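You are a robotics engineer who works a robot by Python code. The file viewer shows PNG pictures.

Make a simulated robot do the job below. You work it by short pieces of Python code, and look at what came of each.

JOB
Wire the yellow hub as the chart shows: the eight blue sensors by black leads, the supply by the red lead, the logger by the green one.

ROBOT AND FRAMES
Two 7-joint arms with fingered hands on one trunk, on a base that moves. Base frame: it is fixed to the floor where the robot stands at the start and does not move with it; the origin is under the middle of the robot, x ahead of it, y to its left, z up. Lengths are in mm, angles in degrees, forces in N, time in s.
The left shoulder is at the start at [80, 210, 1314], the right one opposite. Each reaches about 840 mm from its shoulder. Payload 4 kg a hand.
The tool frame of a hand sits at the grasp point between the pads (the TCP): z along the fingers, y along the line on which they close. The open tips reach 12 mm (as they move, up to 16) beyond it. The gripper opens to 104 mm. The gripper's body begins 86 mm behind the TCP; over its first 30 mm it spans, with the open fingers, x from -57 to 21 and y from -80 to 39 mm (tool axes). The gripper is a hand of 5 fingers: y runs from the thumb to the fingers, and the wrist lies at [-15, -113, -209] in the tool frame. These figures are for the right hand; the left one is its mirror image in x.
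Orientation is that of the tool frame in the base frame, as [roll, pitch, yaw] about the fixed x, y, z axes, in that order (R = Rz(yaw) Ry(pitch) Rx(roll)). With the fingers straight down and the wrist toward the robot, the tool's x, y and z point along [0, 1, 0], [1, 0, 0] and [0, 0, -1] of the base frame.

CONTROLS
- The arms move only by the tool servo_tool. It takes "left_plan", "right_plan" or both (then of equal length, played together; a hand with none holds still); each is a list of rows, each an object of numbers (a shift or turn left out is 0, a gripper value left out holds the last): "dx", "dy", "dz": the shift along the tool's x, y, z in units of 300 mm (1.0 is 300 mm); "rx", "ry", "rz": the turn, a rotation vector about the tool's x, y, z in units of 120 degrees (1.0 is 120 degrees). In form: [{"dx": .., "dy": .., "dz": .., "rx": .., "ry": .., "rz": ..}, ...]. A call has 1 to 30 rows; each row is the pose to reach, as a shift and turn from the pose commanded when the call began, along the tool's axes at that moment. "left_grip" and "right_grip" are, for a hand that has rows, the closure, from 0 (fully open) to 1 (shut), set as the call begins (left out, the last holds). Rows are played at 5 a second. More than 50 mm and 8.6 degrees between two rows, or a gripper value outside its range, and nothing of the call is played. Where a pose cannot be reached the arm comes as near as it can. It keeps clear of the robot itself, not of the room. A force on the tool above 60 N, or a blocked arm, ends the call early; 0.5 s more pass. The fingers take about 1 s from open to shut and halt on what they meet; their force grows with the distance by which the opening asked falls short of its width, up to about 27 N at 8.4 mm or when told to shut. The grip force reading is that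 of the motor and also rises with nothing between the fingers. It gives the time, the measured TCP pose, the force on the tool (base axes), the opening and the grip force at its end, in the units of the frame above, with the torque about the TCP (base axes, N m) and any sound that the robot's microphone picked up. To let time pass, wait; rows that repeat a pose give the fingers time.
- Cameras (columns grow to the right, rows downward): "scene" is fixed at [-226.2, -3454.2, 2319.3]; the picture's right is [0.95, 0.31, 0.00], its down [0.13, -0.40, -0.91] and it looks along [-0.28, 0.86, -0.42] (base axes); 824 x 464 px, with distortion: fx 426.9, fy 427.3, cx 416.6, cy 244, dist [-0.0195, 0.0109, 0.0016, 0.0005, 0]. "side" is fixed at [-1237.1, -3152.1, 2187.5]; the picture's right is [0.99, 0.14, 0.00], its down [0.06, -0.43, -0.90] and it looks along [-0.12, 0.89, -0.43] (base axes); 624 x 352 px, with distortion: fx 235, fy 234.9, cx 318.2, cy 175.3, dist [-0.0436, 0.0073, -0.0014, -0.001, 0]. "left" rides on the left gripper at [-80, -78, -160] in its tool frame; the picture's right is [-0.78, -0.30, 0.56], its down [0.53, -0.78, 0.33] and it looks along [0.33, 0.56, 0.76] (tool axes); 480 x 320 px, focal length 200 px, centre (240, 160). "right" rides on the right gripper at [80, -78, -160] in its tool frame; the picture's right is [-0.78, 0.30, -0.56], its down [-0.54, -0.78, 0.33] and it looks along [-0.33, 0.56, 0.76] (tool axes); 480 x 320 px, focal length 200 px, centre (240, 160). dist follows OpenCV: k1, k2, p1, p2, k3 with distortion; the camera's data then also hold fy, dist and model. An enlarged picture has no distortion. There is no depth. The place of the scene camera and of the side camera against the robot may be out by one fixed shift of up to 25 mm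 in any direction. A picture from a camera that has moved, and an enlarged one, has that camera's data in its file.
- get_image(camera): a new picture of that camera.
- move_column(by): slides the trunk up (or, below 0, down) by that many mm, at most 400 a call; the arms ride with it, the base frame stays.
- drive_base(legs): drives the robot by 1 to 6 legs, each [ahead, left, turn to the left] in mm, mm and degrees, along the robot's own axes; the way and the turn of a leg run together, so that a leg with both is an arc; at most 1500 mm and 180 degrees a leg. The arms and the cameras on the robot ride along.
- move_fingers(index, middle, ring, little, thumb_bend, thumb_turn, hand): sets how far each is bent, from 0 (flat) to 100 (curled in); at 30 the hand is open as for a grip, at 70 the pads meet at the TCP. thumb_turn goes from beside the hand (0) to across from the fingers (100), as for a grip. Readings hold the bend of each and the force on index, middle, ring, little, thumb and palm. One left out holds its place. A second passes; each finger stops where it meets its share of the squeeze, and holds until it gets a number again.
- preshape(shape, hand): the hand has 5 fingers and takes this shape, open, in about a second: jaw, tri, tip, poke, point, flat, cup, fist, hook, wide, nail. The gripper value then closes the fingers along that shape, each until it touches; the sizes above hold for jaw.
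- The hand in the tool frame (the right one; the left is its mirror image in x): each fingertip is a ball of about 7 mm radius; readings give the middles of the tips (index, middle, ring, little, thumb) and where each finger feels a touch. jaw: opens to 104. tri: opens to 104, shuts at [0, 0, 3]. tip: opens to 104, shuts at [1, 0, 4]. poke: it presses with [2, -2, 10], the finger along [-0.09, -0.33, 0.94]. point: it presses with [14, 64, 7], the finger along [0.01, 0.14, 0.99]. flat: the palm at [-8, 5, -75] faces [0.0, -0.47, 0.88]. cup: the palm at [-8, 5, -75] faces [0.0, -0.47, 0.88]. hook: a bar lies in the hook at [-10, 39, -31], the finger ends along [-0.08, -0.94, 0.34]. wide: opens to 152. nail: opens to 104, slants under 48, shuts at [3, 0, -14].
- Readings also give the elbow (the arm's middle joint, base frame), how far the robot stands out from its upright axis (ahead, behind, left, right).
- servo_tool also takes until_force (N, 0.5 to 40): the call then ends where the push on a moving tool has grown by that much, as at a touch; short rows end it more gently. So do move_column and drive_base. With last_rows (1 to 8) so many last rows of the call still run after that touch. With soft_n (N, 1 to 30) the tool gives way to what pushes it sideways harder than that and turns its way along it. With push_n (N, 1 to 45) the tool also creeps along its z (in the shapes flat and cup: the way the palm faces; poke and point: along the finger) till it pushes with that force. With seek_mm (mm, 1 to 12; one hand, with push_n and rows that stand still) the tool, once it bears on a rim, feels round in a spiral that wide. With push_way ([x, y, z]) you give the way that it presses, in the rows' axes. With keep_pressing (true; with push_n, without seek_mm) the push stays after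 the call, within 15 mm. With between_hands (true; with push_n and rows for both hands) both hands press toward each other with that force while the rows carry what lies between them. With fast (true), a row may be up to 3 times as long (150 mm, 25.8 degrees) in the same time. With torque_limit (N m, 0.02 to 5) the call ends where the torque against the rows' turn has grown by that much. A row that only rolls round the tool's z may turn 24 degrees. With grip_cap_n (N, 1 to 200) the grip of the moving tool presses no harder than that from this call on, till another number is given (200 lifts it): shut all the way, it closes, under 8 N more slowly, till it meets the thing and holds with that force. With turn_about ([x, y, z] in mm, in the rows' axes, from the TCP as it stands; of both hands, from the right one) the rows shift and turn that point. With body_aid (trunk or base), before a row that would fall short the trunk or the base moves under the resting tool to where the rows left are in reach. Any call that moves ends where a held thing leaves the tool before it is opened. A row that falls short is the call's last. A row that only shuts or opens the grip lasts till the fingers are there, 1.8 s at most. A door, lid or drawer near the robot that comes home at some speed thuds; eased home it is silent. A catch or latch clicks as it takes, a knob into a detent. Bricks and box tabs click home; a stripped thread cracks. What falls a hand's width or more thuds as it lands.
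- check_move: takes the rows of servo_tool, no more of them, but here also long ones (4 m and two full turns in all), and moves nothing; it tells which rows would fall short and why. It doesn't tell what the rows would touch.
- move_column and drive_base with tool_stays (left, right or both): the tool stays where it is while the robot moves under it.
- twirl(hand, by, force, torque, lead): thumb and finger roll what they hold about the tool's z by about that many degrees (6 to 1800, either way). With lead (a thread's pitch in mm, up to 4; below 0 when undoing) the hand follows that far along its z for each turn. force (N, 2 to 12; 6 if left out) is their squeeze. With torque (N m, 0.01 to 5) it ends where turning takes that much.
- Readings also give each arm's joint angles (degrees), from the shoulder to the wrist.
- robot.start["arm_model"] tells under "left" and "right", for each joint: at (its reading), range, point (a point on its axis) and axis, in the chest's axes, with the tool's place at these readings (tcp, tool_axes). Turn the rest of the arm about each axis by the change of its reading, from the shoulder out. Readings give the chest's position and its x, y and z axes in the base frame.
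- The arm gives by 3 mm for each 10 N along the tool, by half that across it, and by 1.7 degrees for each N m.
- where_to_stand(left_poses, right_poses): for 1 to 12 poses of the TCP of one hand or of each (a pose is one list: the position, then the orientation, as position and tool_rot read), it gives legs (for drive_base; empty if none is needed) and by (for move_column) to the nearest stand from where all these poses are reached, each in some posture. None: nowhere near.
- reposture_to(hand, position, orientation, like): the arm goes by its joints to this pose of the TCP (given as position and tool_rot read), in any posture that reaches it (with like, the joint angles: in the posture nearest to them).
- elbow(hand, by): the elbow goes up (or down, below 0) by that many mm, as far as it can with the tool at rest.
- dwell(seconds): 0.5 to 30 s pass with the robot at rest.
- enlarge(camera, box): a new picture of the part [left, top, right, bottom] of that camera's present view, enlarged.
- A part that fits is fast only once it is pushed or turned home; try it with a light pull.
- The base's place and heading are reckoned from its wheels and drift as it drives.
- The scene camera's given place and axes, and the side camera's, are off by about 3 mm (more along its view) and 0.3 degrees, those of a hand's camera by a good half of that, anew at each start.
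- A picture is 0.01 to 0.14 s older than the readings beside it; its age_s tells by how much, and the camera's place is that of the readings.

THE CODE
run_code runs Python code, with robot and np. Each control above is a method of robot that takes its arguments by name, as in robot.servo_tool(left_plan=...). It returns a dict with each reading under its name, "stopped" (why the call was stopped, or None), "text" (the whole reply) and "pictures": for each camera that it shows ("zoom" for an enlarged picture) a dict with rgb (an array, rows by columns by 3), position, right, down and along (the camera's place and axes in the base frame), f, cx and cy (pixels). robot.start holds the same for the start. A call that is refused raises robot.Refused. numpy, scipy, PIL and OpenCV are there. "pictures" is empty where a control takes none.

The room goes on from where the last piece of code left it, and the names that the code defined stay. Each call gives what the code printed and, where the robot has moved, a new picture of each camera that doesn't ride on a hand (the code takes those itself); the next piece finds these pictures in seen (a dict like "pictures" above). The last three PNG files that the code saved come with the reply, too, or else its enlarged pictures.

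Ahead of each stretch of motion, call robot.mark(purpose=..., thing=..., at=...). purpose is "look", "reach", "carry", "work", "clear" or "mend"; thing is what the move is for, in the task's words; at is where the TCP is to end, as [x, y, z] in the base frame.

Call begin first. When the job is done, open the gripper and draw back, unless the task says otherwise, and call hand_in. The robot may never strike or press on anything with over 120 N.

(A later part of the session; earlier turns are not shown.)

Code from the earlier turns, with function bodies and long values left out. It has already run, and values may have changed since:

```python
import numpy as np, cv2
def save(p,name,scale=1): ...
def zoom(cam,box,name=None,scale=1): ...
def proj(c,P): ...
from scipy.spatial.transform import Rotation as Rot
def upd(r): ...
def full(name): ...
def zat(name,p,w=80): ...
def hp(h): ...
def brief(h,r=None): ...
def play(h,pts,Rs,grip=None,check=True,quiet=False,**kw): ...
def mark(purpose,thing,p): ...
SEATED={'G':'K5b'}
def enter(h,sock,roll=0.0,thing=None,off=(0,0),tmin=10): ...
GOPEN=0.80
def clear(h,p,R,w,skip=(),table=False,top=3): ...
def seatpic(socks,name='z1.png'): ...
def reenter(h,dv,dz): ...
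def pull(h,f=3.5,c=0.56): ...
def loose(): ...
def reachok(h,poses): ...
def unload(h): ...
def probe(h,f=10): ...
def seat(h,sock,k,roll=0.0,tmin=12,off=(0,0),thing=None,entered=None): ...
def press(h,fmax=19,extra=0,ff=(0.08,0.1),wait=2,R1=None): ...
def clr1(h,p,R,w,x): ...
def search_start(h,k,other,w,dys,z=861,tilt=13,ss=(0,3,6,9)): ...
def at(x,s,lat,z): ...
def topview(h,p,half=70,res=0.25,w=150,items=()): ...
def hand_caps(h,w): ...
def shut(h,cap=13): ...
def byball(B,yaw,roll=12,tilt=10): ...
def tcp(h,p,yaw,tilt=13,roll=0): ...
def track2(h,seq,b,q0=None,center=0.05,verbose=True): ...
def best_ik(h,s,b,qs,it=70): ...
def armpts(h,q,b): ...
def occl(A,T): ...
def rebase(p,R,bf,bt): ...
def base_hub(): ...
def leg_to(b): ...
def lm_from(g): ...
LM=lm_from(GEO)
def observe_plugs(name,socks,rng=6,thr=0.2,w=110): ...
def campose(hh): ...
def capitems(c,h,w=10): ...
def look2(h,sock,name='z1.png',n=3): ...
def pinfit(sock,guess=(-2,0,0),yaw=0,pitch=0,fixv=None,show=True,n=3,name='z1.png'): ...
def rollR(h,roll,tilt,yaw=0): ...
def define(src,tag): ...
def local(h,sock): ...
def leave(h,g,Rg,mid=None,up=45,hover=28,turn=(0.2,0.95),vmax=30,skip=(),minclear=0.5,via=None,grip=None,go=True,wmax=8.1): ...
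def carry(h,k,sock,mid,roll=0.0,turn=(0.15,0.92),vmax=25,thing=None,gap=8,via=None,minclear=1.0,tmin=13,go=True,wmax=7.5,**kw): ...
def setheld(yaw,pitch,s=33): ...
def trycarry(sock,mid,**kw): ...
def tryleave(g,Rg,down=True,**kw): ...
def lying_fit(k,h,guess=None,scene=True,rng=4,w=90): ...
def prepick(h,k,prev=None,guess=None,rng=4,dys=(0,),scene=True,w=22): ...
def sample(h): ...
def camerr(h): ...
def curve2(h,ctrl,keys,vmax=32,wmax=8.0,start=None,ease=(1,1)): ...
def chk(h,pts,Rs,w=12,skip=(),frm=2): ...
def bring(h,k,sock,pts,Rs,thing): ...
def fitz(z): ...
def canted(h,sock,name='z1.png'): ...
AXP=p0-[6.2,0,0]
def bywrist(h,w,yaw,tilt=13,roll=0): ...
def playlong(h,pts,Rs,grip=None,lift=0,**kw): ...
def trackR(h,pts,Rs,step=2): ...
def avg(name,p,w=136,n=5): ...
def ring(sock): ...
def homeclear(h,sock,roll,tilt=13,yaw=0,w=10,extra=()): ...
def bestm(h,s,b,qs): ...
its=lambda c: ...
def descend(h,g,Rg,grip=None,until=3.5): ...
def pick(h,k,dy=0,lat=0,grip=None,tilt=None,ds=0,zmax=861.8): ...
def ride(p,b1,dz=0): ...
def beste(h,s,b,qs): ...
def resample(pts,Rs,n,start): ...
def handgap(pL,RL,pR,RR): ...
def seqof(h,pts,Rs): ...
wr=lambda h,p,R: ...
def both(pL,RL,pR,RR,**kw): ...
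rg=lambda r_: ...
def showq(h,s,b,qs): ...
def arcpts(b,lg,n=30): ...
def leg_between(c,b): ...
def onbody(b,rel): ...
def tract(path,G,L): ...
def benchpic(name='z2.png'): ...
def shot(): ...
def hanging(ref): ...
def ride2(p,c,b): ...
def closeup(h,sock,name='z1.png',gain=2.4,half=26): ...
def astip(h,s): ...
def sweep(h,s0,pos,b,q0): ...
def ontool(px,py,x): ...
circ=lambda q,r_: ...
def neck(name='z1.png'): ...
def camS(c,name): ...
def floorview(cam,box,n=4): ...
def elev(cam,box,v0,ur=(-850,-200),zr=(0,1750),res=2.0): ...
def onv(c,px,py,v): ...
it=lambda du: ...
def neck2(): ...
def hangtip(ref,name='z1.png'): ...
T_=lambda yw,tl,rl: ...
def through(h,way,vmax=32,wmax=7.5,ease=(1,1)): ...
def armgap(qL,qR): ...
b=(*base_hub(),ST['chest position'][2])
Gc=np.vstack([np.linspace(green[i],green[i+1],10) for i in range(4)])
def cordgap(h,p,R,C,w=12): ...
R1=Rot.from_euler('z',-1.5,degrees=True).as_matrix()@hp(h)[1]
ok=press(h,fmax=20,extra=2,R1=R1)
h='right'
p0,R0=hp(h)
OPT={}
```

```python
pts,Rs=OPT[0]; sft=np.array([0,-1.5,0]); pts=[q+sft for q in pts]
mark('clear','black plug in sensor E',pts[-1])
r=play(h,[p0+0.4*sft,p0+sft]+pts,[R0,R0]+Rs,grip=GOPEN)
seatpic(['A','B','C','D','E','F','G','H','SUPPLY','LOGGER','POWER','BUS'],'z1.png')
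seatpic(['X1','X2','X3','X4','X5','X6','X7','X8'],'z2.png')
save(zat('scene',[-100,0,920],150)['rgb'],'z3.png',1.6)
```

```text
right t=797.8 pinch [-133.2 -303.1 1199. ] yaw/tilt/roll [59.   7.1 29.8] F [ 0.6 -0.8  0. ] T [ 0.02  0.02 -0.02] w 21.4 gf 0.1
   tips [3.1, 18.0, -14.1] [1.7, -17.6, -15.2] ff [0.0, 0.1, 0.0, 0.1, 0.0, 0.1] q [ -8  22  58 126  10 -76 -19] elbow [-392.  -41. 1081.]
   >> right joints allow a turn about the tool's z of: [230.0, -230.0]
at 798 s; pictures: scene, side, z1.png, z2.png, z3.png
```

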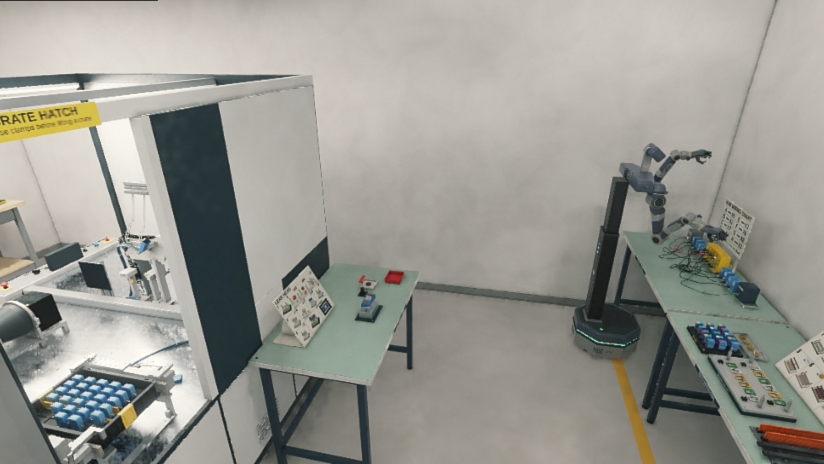

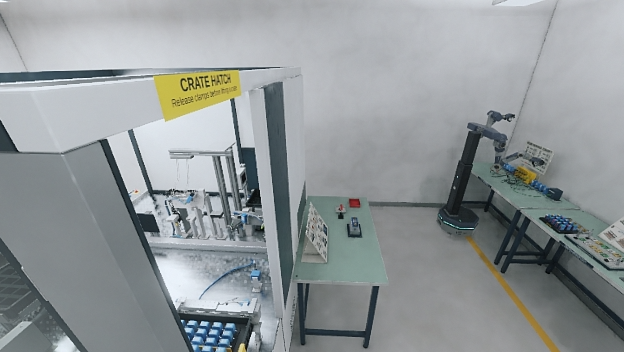

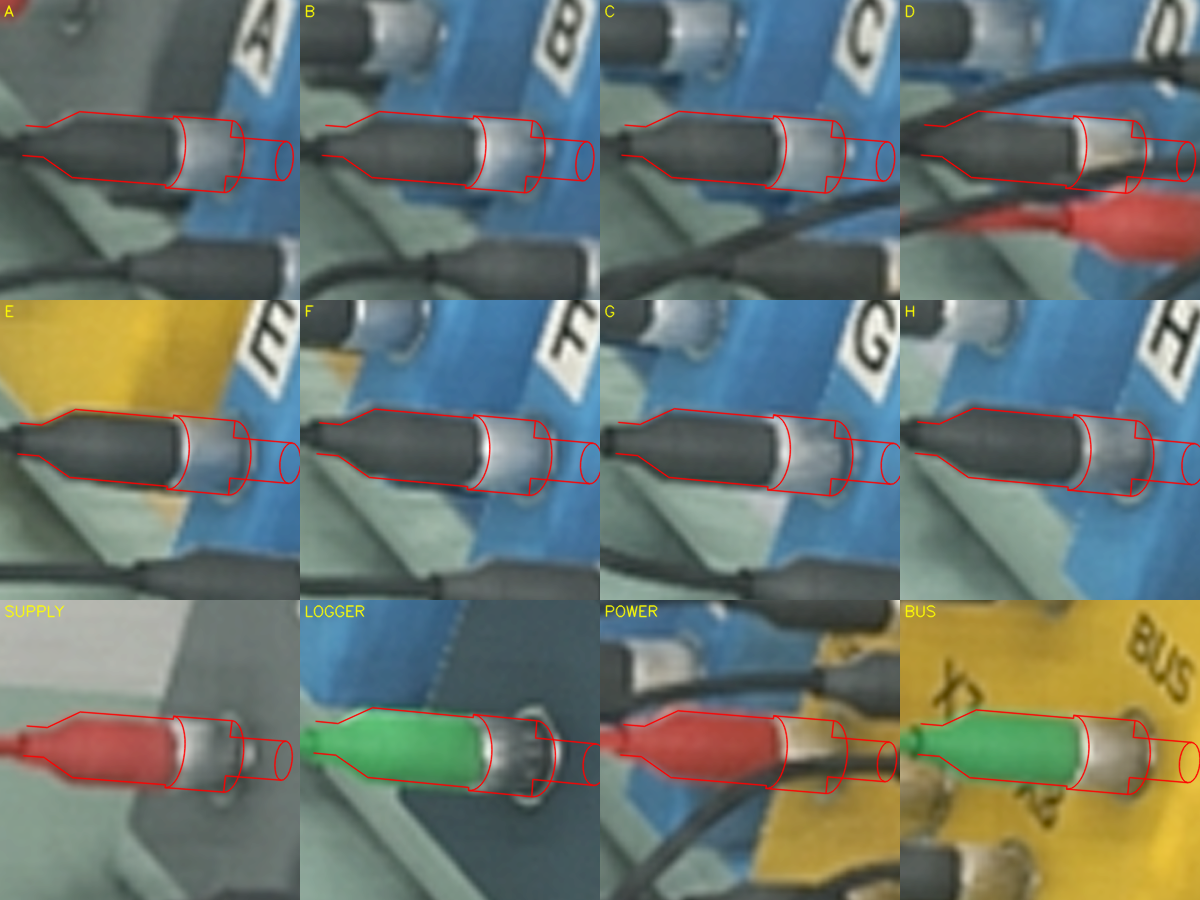

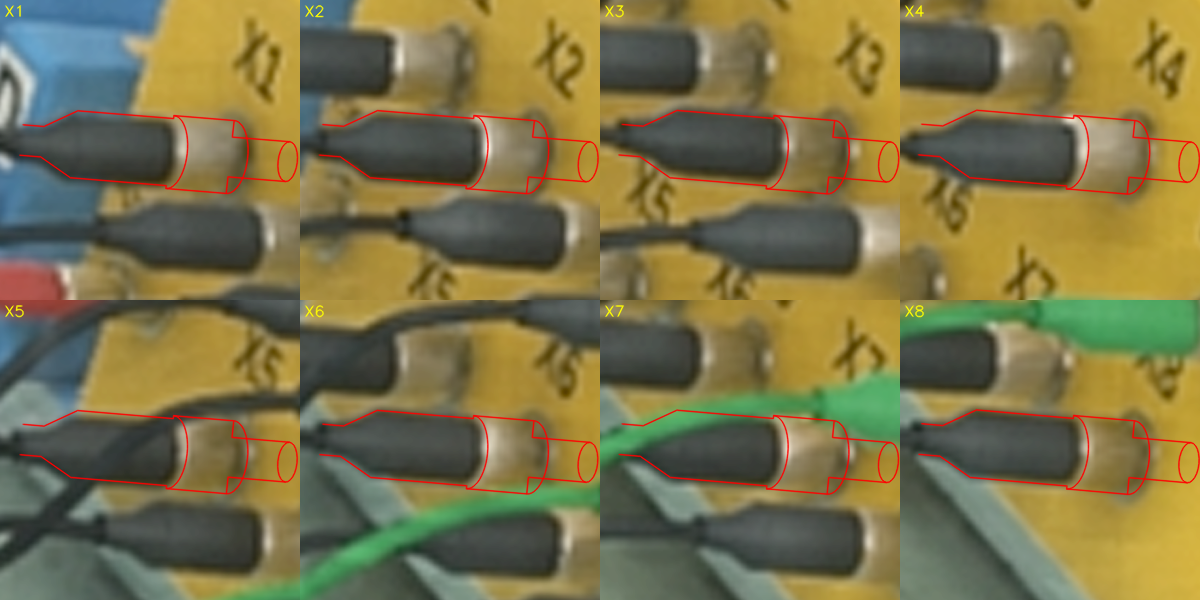

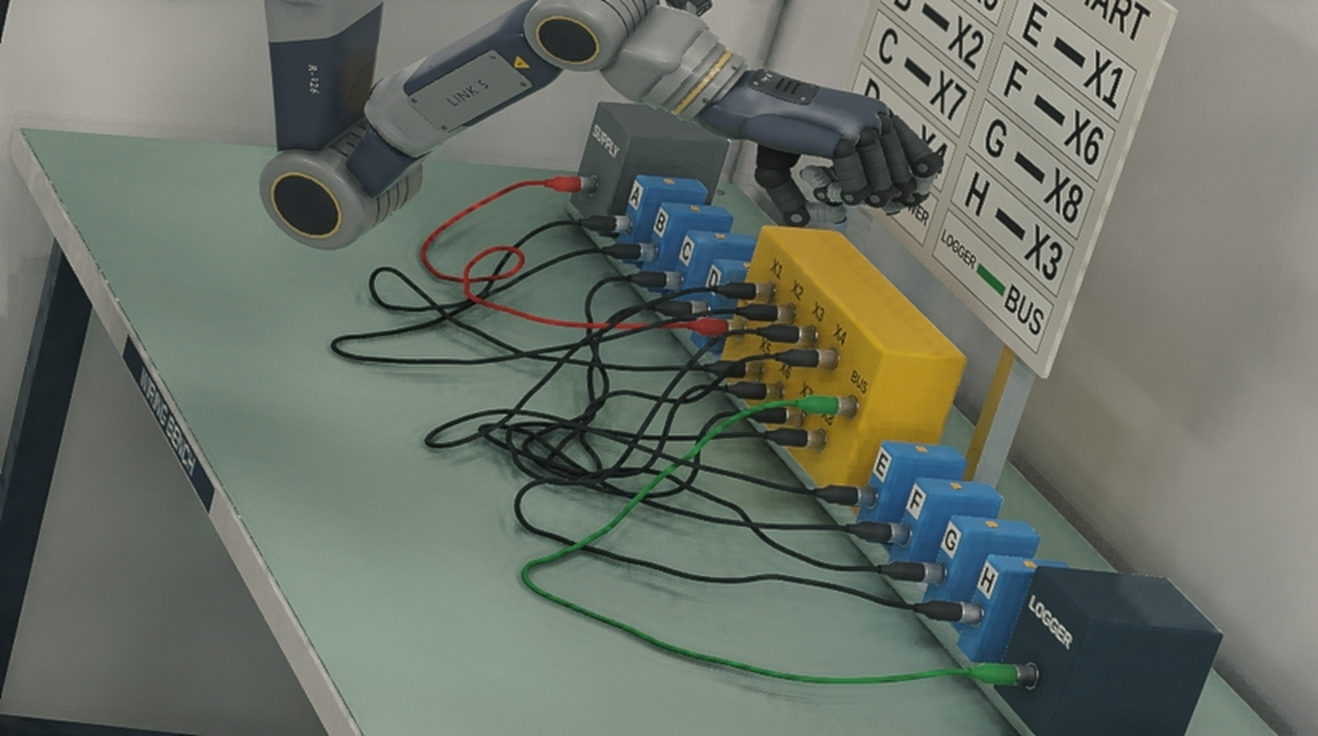

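```python
mark('clear','hands clear of the wired hub',hp('right')[0])
r=upd(robot.servo_tool(left_plan=[{}],right_plan=[{}],left_grip=0.0,right_grip=0.0)); brief('left',r); brief('right')
zz=[zoom('scene',[668,243,736,281]) for i in range(4)]; save(np.clip(np.mean([z['rgb'] for z in zz],0)*1.5,0,255).astype(np.uint8),'z1.png',1.6)
uv=proj(camS(full('side'),'side'),np.array([-120,0,880.])); zz=[zoom('side',[uv[0]-26,uv[1]-15,uv[0]+26,uv[1]+15]) for i in range(4)]; save(np.clip(np.mean([z['rgb'] for z in zz],0)*1.4,0,255).astype(np.uint8),'z2.png',2.0)
save(cv2.resize(full('right')['rgb'],(1200,800),interpolation=cv2.INTER_CUBIC),'z3.png'); print(SEATED)
```

```text
left t=803.6 pinch [ -22.6  471.  1548.7] yaw/tilt/roll [-84.8   0.   54.5] F [-1.2 -0.5  0.2] T [ 0.01 -0.    0.  ] w 103.8 gf 0.0
   tips [0.0, 58.7, 1.9] [0.2, -60.7, 2.0] ff [0.0, 0.0, 0.1, 0.0, 0.0, 0.1] q [ 52  81 -27 104  38 -74  23] elbow [-322.  585. 1302.]
   >> left_mean force: [0.01, -0.18, 0.05] | right_mean force: [0.07, 0.11, 0.02] | left joints allow a turn about the tool's z of: [80.0, -70.0] | right joints allow a turn about the tool's z of: [230.0, -230.0]
right t=803.6 pinch [-134.2 -303.3 1199.4] yaw/tilt/roll [58.9  7.1 29.8] F [-0.1 -0.2 -0.5] T [-0.   -0.02  0.  ] w 92.6 gf 0.0
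   tips [-0.3, 58.0, 1.6] [0.2, -59.4, 1.0] ff [0.0, 0.1, 0.1, 0.0, 0.0, 0.0] q [ -8  22  58 126  10 -76 -19] elbow [-392.  -41. 1081.]
{'G': 'K5b', 'X8': 'K5a', 'X7': 'K4b', 'C': 'K4a', 'D': 'K3b', 'X4': 'K3a', 'X6': 'K6b', 'F': 'K6a', 'X3': 'K7a', 'X5': 'K2b', 'A': 'K2a', 'X2': 'K1b', 'B': 'K1a', 'H': 'K7b', 'POWER': 'R2', 'LOGGER': 'Ga', 'SUPPLY': 'R1', 'BUS': 'Gb', 'X1': 'K8a', 'E': 'K8b'}
at 805 s; pictures: scene, side, z1.png, z2.png, z3.png
```

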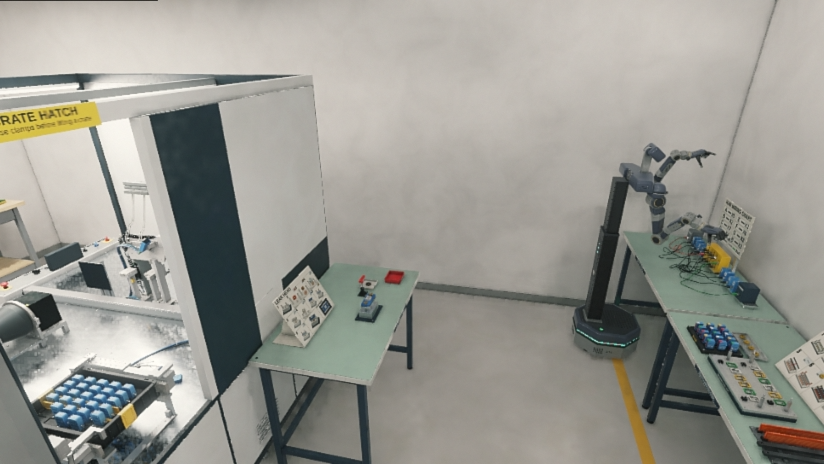

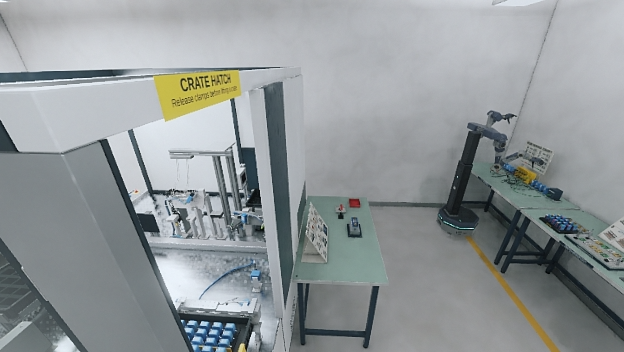

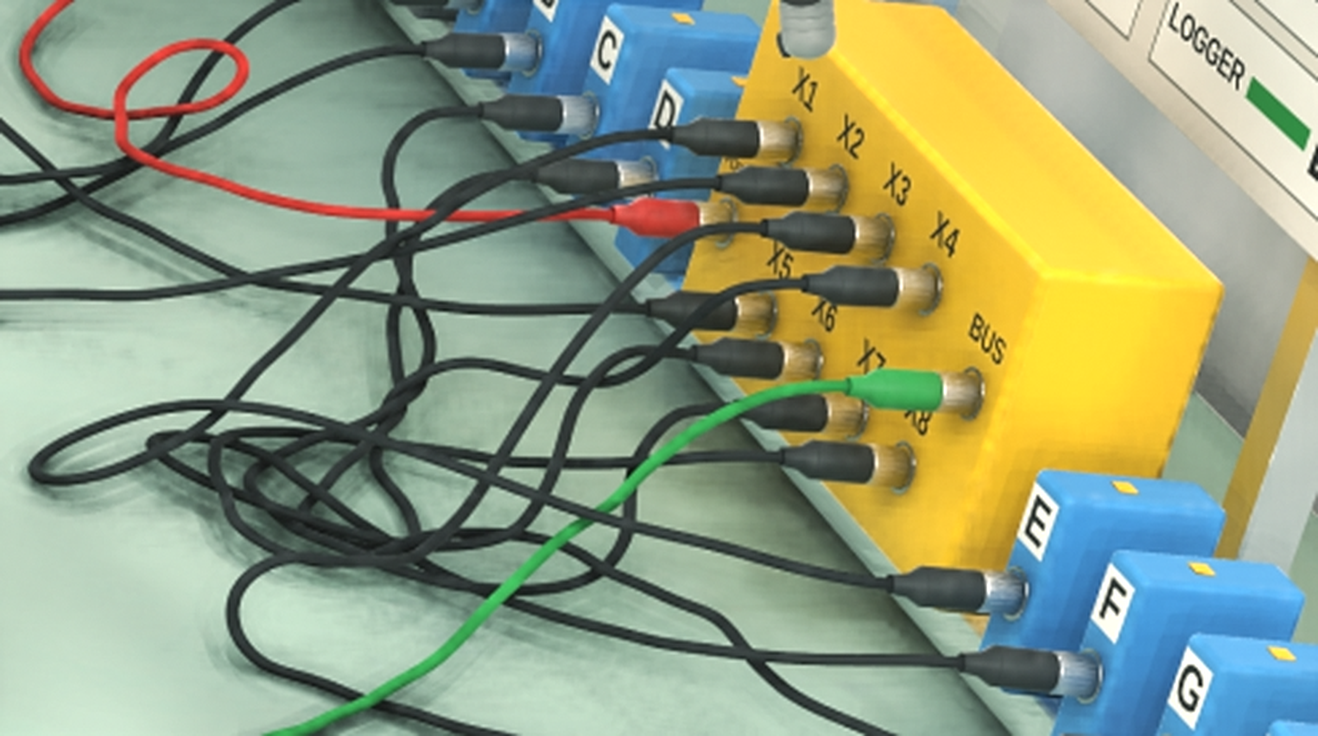

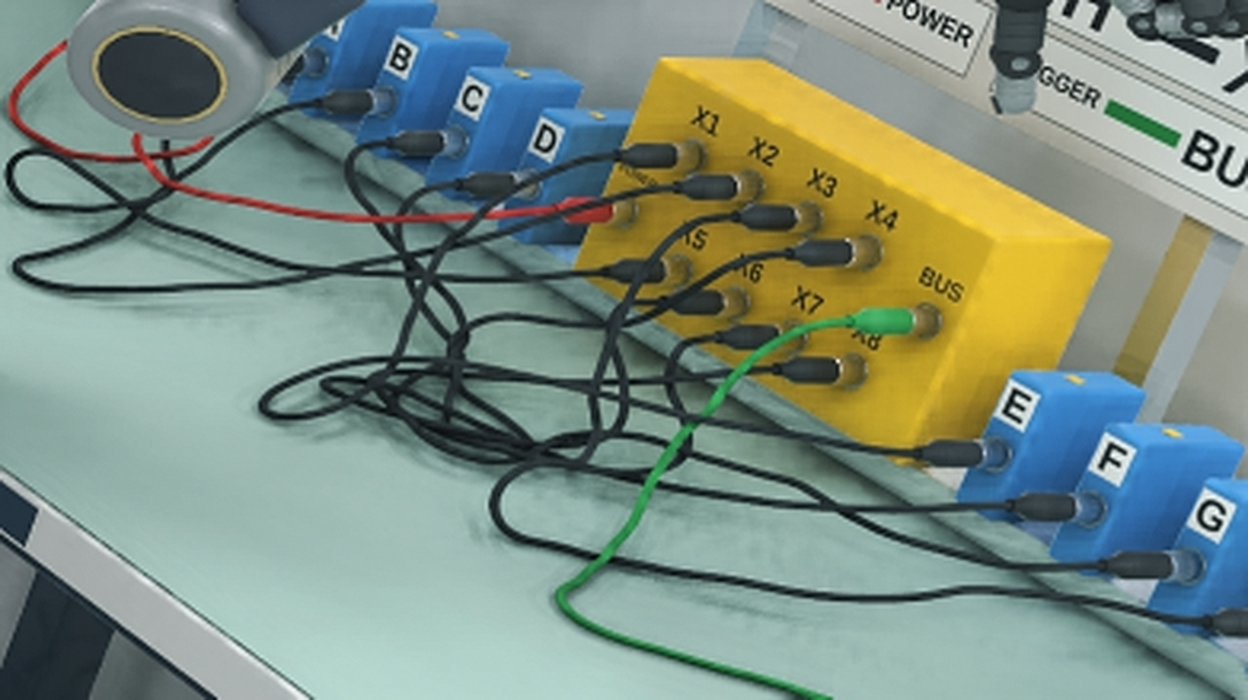

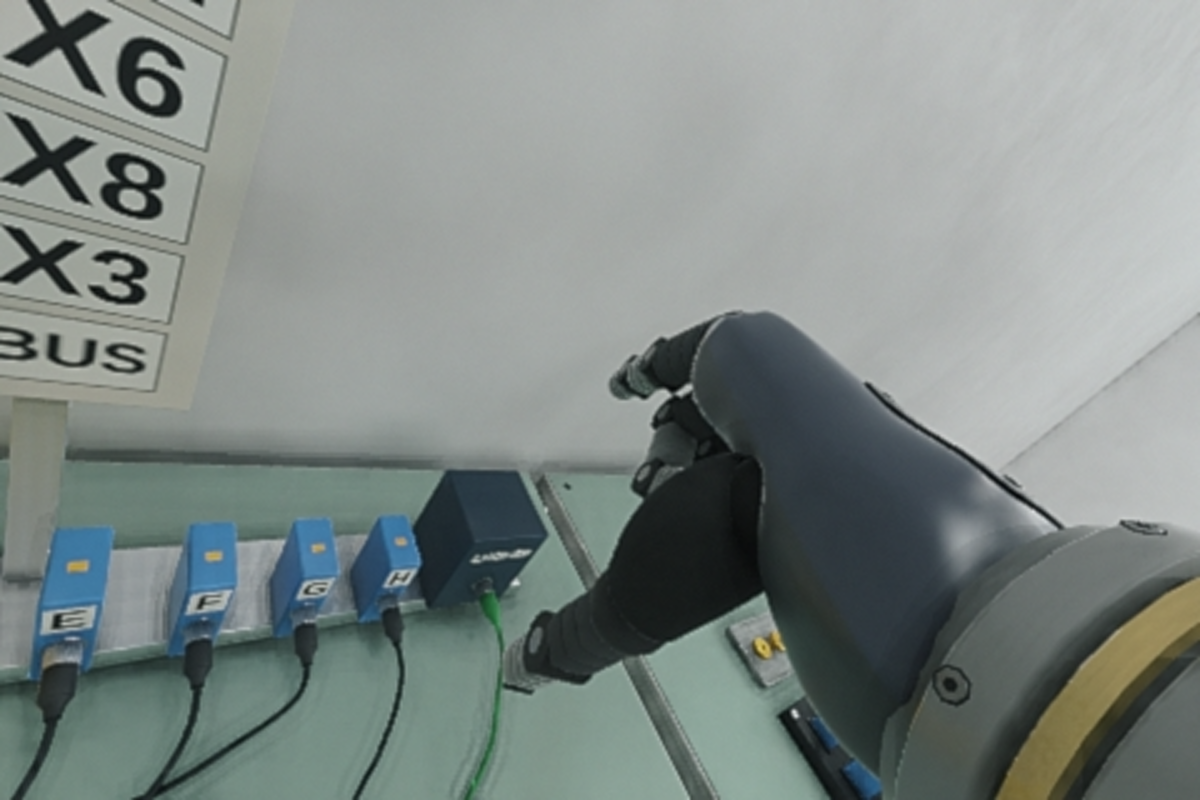

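Request:
hand_in()

```text
Handed in.
```

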